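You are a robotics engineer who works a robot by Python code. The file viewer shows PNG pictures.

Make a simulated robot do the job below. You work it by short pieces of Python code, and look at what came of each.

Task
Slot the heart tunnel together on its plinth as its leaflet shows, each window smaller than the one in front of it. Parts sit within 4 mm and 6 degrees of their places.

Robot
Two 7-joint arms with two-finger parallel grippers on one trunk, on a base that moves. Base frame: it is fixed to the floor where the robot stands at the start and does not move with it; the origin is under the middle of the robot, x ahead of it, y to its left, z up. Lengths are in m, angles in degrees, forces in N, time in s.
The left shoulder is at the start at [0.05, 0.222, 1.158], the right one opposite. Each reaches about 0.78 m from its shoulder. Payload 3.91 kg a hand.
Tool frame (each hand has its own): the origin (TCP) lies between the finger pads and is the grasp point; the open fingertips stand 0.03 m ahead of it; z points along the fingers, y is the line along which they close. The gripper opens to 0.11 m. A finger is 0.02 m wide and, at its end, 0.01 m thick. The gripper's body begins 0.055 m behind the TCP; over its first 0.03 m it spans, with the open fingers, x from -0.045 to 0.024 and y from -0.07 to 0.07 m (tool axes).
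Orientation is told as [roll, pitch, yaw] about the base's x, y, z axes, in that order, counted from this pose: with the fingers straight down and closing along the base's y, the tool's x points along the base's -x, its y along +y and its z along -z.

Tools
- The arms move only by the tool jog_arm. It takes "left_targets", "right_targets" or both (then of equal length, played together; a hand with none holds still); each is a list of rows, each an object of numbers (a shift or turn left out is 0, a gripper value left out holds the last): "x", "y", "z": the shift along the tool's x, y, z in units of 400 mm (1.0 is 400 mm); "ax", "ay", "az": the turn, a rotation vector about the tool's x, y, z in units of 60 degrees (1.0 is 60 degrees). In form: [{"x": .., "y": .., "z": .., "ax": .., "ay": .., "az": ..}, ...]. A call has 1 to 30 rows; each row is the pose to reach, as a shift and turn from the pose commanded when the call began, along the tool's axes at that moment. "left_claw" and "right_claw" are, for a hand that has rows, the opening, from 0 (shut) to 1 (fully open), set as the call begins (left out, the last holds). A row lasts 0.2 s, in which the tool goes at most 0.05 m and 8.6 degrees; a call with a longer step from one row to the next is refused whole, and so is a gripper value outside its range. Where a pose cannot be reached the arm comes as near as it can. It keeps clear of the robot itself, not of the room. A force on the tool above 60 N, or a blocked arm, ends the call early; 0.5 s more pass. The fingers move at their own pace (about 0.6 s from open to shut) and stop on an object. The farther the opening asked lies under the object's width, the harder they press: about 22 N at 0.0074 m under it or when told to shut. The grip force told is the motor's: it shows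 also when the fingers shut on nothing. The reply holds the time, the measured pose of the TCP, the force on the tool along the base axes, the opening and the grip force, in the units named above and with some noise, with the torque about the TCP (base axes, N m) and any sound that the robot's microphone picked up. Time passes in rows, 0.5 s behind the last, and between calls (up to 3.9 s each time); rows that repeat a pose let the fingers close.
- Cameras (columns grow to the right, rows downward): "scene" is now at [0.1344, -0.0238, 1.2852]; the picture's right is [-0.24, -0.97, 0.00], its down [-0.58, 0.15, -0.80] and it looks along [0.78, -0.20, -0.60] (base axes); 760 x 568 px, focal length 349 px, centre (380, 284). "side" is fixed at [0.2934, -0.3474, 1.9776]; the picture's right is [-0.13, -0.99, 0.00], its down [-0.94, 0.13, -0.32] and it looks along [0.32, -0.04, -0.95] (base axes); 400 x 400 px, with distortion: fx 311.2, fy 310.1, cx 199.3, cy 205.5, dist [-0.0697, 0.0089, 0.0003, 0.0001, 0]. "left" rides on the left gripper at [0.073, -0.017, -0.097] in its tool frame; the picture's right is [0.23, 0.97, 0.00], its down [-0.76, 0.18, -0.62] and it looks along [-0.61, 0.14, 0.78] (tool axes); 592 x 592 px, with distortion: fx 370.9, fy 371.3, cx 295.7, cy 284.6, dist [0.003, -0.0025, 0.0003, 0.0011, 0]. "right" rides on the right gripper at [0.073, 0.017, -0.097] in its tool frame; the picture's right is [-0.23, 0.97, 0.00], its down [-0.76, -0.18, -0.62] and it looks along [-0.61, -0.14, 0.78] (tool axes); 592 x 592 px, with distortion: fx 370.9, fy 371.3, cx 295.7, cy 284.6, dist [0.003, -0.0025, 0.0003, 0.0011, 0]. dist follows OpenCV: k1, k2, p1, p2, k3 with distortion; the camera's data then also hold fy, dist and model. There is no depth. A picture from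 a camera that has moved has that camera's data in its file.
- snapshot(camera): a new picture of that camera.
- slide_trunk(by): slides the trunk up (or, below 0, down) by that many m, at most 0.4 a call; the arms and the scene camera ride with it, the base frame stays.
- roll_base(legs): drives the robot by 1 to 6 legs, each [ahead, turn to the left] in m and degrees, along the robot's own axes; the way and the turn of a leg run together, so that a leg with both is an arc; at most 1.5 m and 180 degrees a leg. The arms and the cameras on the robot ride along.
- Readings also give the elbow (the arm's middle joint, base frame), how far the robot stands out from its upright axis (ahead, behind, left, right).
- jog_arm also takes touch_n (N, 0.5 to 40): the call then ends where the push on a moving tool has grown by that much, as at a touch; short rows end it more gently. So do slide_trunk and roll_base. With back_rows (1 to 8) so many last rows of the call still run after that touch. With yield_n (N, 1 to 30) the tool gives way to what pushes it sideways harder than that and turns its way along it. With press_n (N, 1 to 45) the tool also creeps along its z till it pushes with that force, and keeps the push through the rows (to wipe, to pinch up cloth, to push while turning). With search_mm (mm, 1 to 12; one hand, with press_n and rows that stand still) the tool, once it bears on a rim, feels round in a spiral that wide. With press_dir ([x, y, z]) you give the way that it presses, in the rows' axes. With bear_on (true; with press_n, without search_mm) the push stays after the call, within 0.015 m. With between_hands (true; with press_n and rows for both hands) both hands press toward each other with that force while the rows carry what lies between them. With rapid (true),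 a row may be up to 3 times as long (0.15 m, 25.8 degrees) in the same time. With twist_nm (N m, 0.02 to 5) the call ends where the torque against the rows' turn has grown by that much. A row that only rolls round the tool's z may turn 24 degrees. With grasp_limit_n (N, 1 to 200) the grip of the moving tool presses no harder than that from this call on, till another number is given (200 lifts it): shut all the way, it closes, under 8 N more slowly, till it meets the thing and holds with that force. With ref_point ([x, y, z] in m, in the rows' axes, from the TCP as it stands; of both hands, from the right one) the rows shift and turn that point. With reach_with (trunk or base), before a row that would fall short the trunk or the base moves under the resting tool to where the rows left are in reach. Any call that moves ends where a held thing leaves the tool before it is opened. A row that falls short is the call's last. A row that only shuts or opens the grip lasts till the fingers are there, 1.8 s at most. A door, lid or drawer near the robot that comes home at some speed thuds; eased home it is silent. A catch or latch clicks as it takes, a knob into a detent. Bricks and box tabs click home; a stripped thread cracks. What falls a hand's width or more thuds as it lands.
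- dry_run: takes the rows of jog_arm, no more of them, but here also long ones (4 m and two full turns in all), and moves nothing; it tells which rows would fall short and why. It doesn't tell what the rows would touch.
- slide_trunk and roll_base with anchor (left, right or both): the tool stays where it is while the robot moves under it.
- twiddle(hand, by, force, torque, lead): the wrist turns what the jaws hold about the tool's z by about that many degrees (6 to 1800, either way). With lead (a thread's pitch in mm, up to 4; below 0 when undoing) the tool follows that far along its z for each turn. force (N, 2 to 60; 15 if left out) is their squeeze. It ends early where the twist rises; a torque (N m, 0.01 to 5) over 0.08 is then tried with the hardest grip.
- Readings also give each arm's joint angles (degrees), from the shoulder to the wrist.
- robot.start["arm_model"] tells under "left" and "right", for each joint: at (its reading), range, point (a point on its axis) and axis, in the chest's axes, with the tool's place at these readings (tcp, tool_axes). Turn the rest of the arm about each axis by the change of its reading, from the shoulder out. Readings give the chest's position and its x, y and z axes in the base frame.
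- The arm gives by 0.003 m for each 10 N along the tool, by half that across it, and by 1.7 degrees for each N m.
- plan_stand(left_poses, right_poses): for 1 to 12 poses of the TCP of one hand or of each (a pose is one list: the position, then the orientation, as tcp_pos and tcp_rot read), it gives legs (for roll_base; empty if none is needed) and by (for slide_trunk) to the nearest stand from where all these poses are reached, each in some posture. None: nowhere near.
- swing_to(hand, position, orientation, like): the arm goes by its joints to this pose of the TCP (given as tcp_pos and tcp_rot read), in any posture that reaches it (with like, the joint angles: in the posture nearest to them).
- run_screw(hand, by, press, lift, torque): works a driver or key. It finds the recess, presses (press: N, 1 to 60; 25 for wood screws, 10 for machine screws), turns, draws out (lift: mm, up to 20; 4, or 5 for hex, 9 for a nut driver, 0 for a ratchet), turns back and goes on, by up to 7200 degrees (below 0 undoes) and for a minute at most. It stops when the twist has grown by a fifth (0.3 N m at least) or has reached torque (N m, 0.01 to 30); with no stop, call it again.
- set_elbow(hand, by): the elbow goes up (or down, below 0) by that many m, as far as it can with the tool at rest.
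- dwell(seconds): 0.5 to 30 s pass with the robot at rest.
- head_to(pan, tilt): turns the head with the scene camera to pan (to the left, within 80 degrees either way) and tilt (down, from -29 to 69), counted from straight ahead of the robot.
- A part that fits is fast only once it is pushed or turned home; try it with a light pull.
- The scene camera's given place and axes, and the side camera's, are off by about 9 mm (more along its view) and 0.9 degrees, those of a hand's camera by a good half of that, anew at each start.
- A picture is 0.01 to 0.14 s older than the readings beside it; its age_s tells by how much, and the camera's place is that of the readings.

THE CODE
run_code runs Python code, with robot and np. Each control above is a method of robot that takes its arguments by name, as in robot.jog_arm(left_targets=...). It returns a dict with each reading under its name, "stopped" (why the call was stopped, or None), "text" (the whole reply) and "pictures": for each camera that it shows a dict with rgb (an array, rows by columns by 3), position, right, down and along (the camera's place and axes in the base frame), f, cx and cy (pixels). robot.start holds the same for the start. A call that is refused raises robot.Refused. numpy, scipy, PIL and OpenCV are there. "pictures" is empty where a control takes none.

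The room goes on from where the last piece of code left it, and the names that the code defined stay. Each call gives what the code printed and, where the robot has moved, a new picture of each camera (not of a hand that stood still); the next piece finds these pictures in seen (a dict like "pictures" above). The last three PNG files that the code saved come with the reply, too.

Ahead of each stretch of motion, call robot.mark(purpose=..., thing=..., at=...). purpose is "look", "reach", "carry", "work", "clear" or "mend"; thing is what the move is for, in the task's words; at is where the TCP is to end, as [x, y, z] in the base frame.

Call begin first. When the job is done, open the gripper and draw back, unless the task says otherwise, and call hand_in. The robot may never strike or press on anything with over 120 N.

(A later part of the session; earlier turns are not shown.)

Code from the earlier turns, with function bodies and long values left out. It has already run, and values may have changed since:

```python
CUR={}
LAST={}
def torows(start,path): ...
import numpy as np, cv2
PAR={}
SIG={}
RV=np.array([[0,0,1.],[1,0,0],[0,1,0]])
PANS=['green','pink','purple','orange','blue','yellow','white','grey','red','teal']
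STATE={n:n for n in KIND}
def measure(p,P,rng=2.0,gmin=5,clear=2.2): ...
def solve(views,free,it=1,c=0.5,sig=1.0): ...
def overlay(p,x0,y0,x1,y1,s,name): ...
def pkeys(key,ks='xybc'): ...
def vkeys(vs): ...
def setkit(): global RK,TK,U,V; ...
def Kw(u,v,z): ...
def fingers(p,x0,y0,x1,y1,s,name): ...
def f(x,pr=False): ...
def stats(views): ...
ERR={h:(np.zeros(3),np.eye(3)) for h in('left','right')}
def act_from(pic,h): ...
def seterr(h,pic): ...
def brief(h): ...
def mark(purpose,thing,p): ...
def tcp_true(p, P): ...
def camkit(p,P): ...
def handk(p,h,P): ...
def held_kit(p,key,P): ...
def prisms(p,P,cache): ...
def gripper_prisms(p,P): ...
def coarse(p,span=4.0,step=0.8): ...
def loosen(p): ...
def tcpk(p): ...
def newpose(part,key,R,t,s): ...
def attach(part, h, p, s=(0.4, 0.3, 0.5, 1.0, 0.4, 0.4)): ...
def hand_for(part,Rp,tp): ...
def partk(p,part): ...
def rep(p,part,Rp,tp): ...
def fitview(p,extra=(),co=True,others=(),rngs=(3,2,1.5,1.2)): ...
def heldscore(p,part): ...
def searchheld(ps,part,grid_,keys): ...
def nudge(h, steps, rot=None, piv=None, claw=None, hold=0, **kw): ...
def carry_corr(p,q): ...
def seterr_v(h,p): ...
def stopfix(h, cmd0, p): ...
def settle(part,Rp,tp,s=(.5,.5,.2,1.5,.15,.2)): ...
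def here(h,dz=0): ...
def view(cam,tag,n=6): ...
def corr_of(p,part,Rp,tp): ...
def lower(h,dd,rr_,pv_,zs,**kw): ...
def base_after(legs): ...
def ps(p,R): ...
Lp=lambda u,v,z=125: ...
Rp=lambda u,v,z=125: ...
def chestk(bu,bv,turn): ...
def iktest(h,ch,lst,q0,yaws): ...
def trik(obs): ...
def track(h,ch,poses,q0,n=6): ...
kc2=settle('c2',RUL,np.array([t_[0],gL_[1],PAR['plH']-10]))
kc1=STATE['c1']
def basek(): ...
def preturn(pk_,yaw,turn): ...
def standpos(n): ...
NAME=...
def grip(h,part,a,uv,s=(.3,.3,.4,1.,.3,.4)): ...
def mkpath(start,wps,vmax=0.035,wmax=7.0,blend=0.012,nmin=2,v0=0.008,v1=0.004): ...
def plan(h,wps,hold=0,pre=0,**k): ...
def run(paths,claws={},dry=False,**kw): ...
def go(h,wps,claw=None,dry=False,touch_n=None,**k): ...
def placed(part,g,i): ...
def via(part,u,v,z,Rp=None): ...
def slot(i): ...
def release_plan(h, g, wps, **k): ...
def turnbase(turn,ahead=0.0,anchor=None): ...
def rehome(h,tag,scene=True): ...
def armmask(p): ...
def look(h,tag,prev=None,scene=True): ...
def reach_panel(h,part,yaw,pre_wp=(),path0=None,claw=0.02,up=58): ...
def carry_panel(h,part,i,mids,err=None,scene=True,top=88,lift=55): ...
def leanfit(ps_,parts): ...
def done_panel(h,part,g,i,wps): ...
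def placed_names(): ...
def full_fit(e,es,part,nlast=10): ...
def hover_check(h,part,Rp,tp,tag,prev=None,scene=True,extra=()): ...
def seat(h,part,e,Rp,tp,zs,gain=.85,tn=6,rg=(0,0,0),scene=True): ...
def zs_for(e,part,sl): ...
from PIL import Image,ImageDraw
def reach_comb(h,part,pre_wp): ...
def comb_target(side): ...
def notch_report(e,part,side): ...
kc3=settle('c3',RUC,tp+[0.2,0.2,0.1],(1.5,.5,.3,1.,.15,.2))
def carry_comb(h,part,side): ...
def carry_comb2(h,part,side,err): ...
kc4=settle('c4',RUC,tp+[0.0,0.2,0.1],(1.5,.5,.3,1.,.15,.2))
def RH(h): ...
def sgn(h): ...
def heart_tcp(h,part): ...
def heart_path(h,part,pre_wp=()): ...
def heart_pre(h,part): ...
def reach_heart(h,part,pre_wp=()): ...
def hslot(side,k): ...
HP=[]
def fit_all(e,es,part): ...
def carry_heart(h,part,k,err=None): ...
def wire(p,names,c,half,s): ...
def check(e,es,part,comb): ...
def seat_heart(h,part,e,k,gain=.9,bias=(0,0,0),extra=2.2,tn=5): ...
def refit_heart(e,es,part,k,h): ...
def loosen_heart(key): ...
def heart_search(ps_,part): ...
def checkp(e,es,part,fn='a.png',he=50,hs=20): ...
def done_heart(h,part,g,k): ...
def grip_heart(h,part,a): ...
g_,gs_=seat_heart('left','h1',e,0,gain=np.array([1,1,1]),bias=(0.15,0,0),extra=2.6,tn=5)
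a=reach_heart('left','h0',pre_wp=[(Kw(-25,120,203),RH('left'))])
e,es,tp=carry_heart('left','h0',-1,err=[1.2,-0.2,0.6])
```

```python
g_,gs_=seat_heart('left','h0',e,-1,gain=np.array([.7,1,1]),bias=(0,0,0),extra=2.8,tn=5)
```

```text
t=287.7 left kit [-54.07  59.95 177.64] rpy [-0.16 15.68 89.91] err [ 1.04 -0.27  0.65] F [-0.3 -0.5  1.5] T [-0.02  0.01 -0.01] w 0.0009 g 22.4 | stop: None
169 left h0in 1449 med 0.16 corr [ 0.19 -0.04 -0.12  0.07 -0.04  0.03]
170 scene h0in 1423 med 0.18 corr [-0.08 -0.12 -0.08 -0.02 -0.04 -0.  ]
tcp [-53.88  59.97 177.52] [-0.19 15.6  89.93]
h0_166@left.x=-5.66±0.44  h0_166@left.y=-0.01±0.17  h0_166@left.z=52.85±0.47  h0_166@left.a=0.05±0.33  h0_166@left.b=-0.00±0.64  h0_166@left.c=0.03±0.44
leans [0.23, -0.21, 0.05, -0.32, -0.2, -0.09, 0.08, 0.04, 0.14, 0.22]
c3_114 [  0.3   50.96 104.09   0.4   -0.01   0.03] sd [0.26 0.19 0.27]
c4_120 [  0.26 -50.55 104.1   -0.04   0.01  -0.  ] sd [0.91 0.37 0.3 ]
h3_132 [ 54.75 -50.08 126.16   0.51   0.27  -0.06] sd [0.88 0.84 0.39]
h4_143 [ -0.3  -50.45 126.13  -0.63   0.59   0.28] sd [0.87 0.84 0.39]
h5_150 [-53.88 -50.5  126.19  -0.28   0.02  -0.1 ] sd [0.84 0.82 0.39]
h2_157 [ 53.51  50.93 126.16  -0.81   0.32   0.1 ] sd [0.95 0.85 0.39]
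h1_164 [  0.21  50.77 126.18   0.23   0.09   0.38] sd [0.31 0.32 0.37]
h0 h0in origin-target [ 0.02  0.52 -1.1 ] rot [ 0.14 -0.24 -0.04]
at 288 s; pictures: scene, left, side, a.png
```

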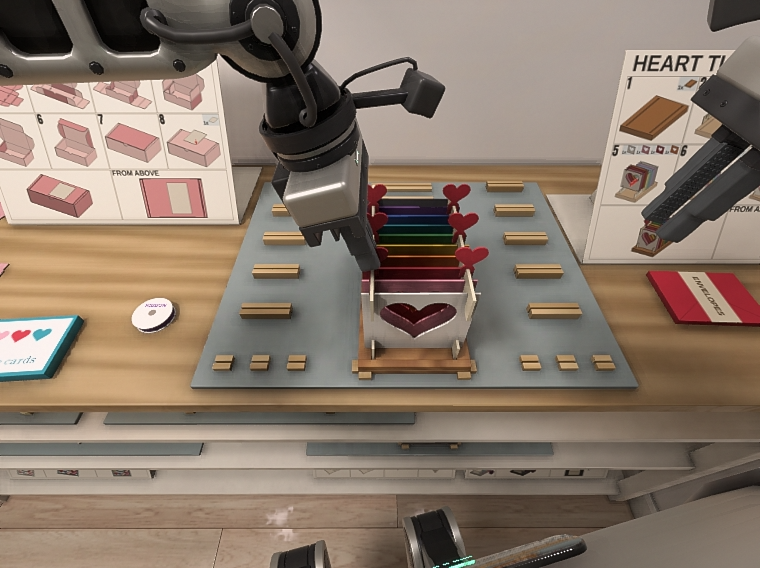

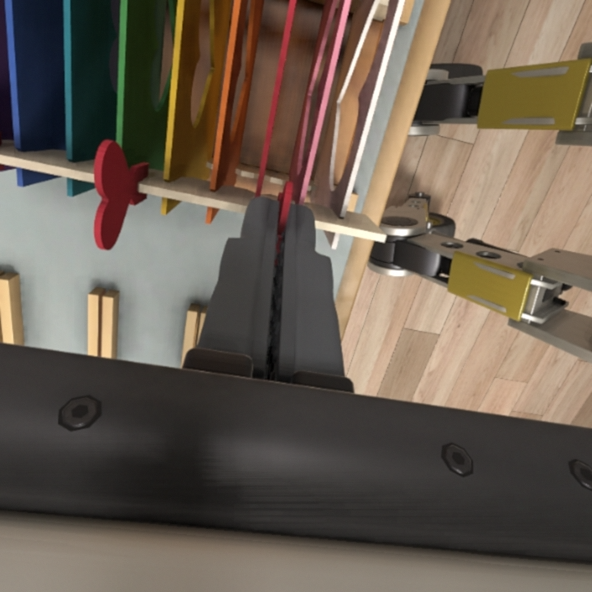

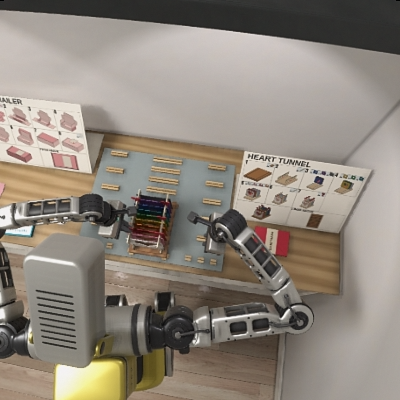

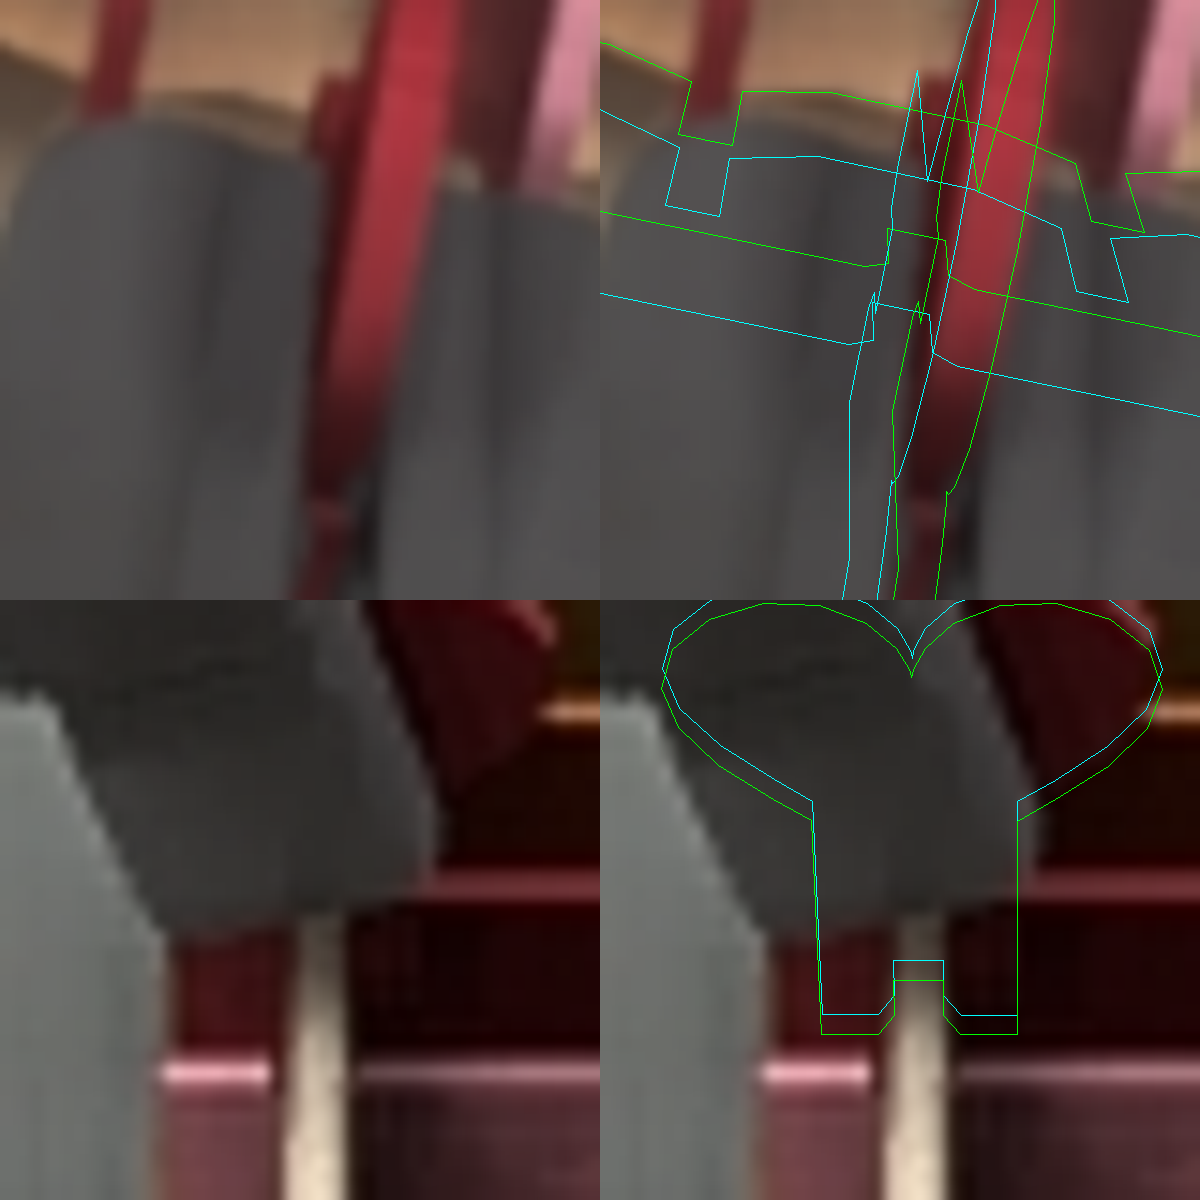

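```python
key=settle('h0',RV,hslot(1,-1),(1.,1.,.4,5.,3.,3.));HP.append(key)
path=release_plan('left',g_,[36,(Kw(-65,215,235),RH('left'))]);mark('clear',NAME['h0'],path[-1][0])
t=robot.dry_run(left_targets=torows(CUR['left'],path))['text'];assert t.startswith('every row'),t
run({'left':path},{'left':0.016})
qs=[view('scene','final%d'%i) for i in range(3)]
for k in HP:
    SIG[k+'.z']=3.0;SIG[k+'.x']=.6
for k in (kc3,kc4): SIG[k+'.z']=2.0;SIG[k+'.b']=1.0
ex=sum([pkeys(STATE[n],'xyzabc') for n in PANS],[])+sum([pkeys(k,'xyzabc') for k in [kc1,kc2,kc3,kc4]+HP],[])
for rng in(3,2,1.5,1.2):
    for q in qs: measure(q,PAR,rng)
    sd=solve(qs,vkeys(qs)+ex,c=rng/3)
stats(qs)
for k in [STATE[n] for n in placed_names()]+[kc1,kc2,kc3,kc4]+HP: print(k,np.array([PAR[k+'.'+c] for c in 'xyzabc']).round(2),'sd',np.array([sd[k+'.'+c] for c in 'xyzabc']).round(2))
overlay(qs[0],330,165,520,390,5,'a.png')
Image.fromarray(np.mean([q['rgb'] for q in qs],0).astype(np.uint8)[165:390,330:520]).resize((950,1125),Image.LANCZOS).save('b.png')
```

```text
t=290.6 left kit [-65.   216.72 235.11] rpy [ 0.01 14.99 90.07] err [1.36 1.07 0.41] F [ 0.3  0.9 -0.3] T [-0.02 -0.02 -0.04] w 0.0161 g 0.1 | stop: None
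171 scene final0 1726 med 0.14 corr [ 0.07  0.01 -0.01 -0.02 -0.04  0.  ]
172 scene final1 1725 med 0.14 corr [ 0.07  0.02 -0.01 -0.02 -0.04  0.  ]
173 scene final2 1726 med 0.14 corr [ 0.07  0.02 -0.01 -0.02 -0.04  0.  ]
grey_45 [80.93 -0.55 20.03  0.    0.08 -0.  ] sd [0.3  0.79 0.15 0.15 0.32 0.15]
purple_52 [62.85 -0.55 20.03 -0.    0.7  -0.  ] sd [0.3  0.67 0.15 0.12 0.29 0.15]
blue_60 [45.11 -0.6  20.03 -0.    0.32  0.  ] sd [0.3  0.7  0.15 0.12 0.27 0.15]
teal_68 [27.71  0.01 20.03 -0.01 -0.4   0.  ] sd [0.3  0.67 0.15 0.12 0.28 0.15]
green_74 [ 9.75  0.48 20.03 -0.    0.12  0.  ] sd [0.3  0.42 0.15 0.11 0.24 0.15]
yellow_80 [-8.53  0.39 20.03 -0.    0.01  0.  ] sd [0.3  0.7  0.15 0.12 0.26 0.15]
orange_86 [-26.75   0.13  20.03  -0.     0.15   0.  ] sd [0.3  0.66 0.15 0.12 0.27 0.15]
red_94 [-44.65   0.24  20.03  -0.01  -0.03   0.  ] sd [0.3  0.53 0.15 0.12 0.23 0.15]
pink_100 [-62.73   0.28  20.03  -0.02   0.24   0.01] sd [0.3  0.47 0.15 0.11 0.22 0.14]
white_106 [-80.78   0.23  20.07  -0.02   0.3   -0.  ] sd [0.18 0.22 0.14 0.11 0.15 0.13]
c1_21 [  0.22 -50.82  10.12  -0.19   0.    -0.02] sd [0.47 0.43 0.2  0.95 0.15 0.19]
c2_32 [-0.12 50.96 10.12 -0.13 -0.   -0.02] sd [0.5  0.44 0.2  1.01 0.15 0.19]
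c3_114 [  0.38  50.99 104.25  -0.38   0.02   0.06] sd [1.48 0.31 1.97 0.51 0.98 0.13]
c4_120 [  0.3  -50.53 103.91  -0.05   0.17   0.01] sd [0.99 0.35 1.23 0.54 0.57 0.15]
h3_132 [ 54.7  -50.39 126.18   0.07   0.44  -0.01] sd [0.59 0.75 1.1  1.38 2.32 2.19]
h4_143 [ -0.39 -50.62 126.51  -1.22   0.5   -0.04] sd [0.58 0.65 1.21 1.3  2.16 2.06]
h5_150 [-53.91 -50.6  126.14  -0.15   0.37   0.11] sd [0.58 0.66 1.3  1.35 1.93 1.76]
h2_157 [ 53.48  51.   126.58  -0.52   0.66   0.23] sd [0.59 0.66 1.17 1.19 2.48 2.3 ]
h1_164 [  0.69  51.01 125.18   0.32   0.91   0.  ] sd [0.59 0.46 1.19 0.97 2.16 2.23]
h0_171 [-53.85  50.86 125.19  -0.36   1.33   0.2 ] sd [0.58 0.62 1.34 1.12 1.97 1.94]
at 291 s; pictures: scene, left, side, a.png, b.png
```

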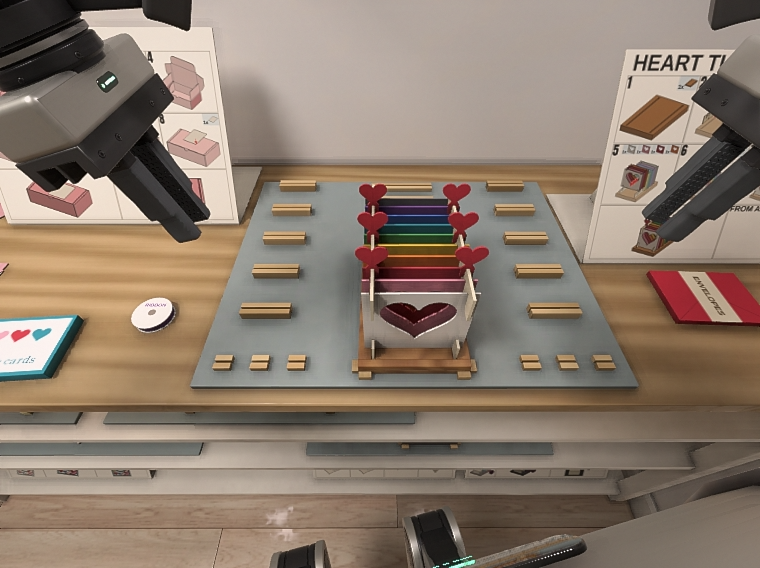

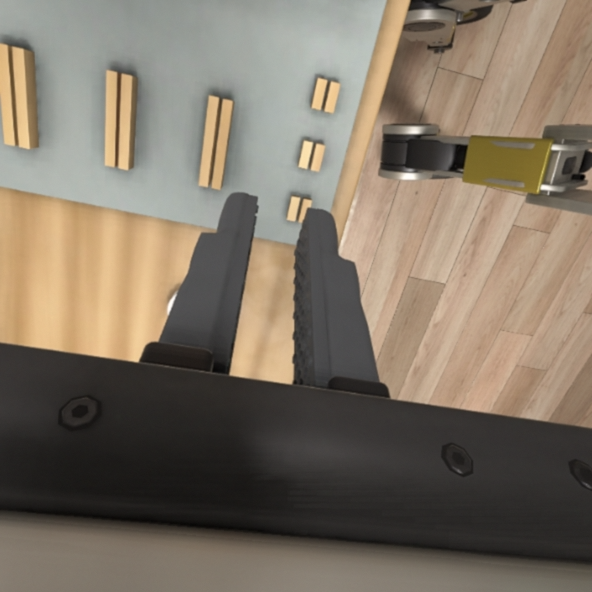

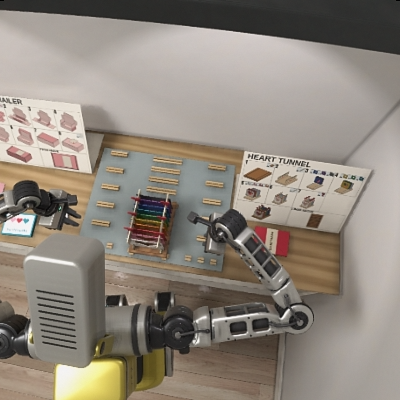

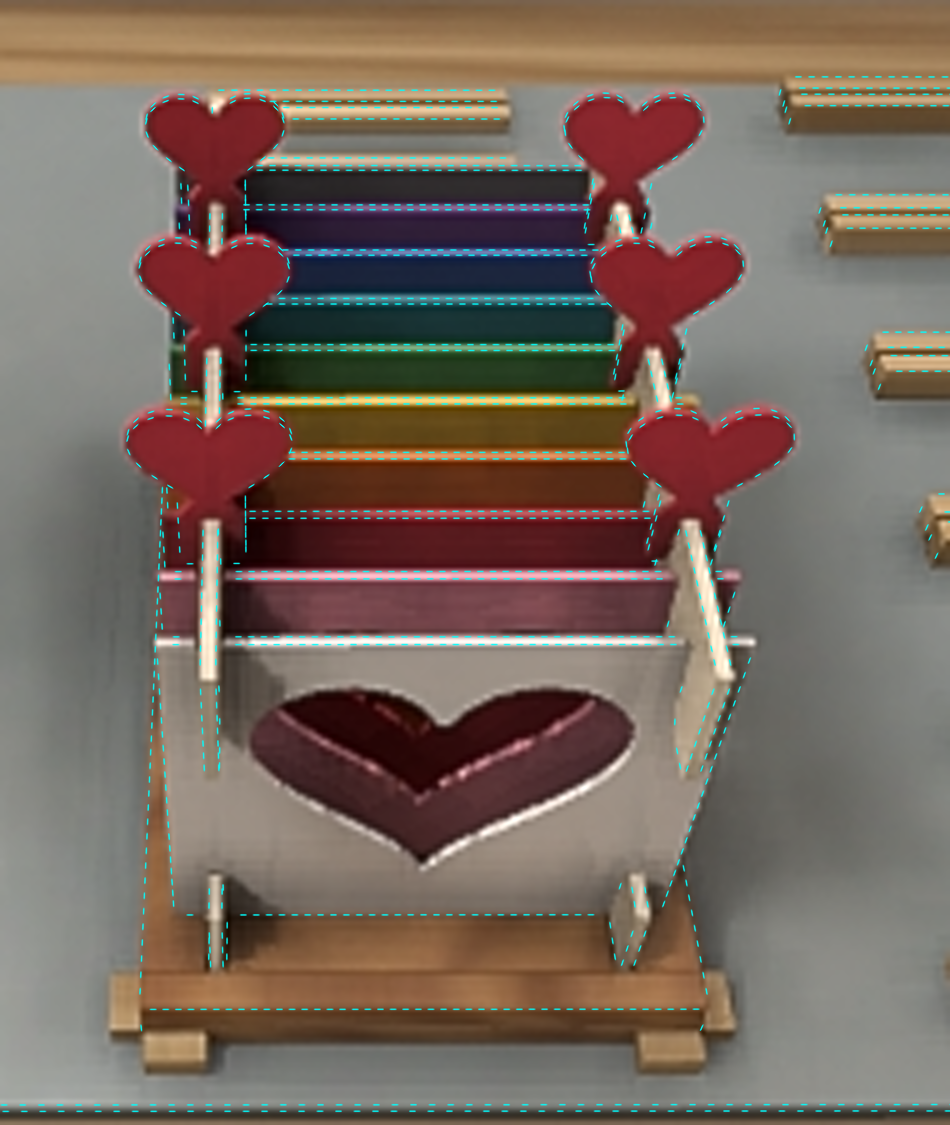

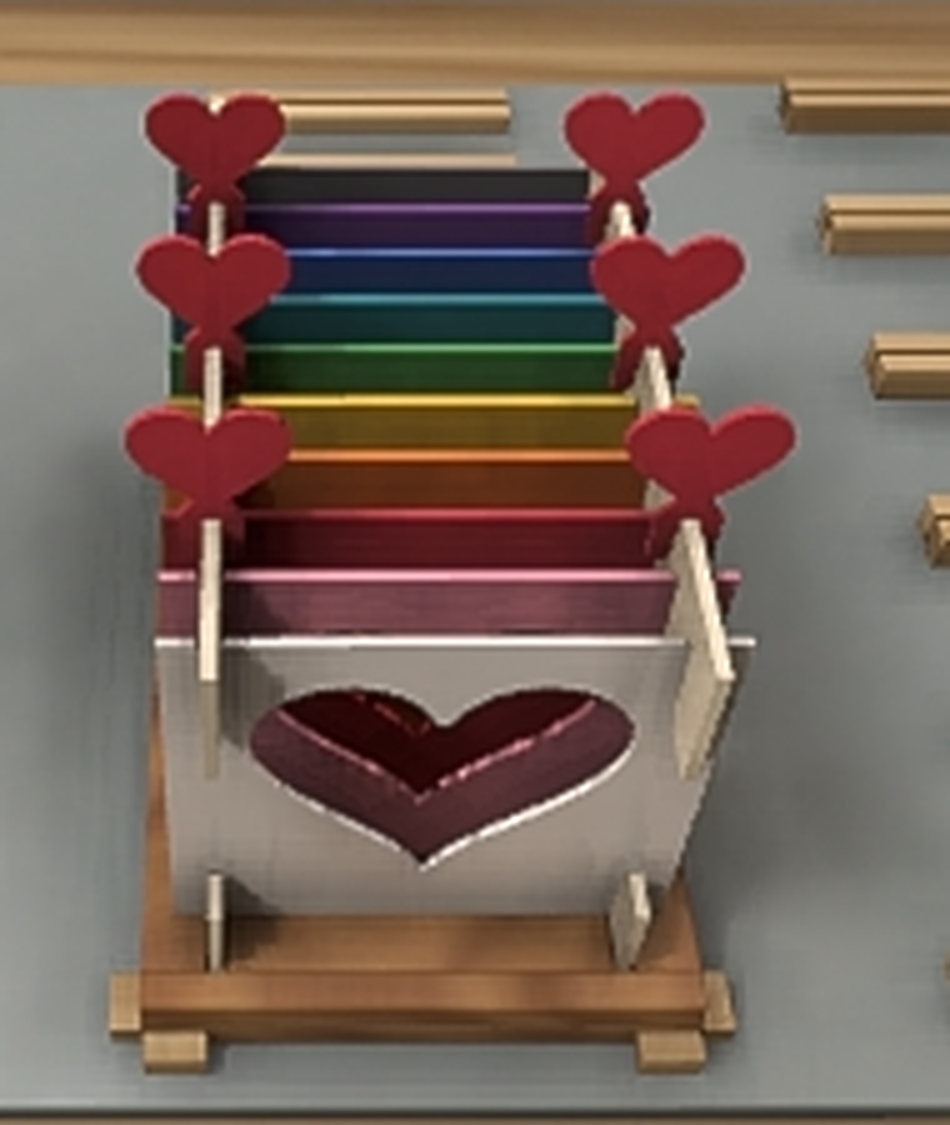

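```python
s0=robot.start['pictures']['side']['rgb'];s1=robot.snapshot(camera='side')['pictures']['side']['rgb']
Image.fromarray(np.hstack([s0[90:310],s1[90:310]])).resize((1600,440),Image.LANCZOS).save('a.png')
print(LAST['text'][:900])
```

```text
clock: 290.6
left_tcp_pos: [0.623, 0.0066, 1.0623]
left_tcp_rot: [0.0, 15.0, 73.3]
left_contact_force: [0.6, 0.8, -0.3]
left_torque: [-0.02, -0.01, -0.04]
left_gripper_width: 0.0161
left_grip_force: 0.1
left_joint angles: [108.3, 42.1, -90.1, 108.9, -64.6, 84.7, -34.6]
left_elbow: [0.531, 0.316, 1.2047]
right_tcp_pos: [0.4994, -0.4081, 1.0622]
right_tcp_rot: [-0.5, 15.4, -107.0]
right_contact_force: [-0.4, -0.1, -0.5]
right_torque: [-0.01, 0.05, 0.0]
right_gripper_width: 0.0162
right_grip_force: 0.1
right_joint angles: [107.2, 91.2, -81.3, 126.8, -64.2, 98.8, -36.0]
right_elbow: [0.256, -0.5926, 1.1386]
left joints allow a turn about the tool's z of: [140.0, -240.0]
trunk travel left (down, up): [-0.375, 0.107]
robot x, y, heading: [0.232, -0.0676, -4.0]
stands out: [0.453, 0.293, 0.465, 0.582]
chest position: [0.2299, -0.0705, 1.1322]
chest axes: [[0.9975, -0.071, 0.0], [0.071, 0.9975,
at 291 s; pictures: a.png
```

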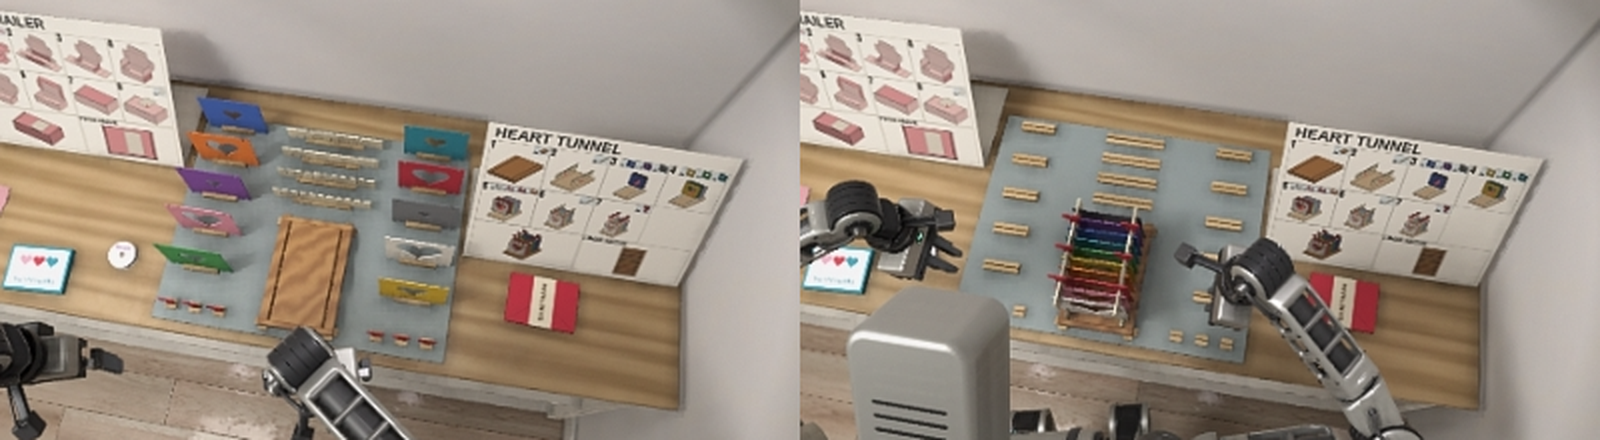

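Request:
hand_in()

```text
Handed in.
```

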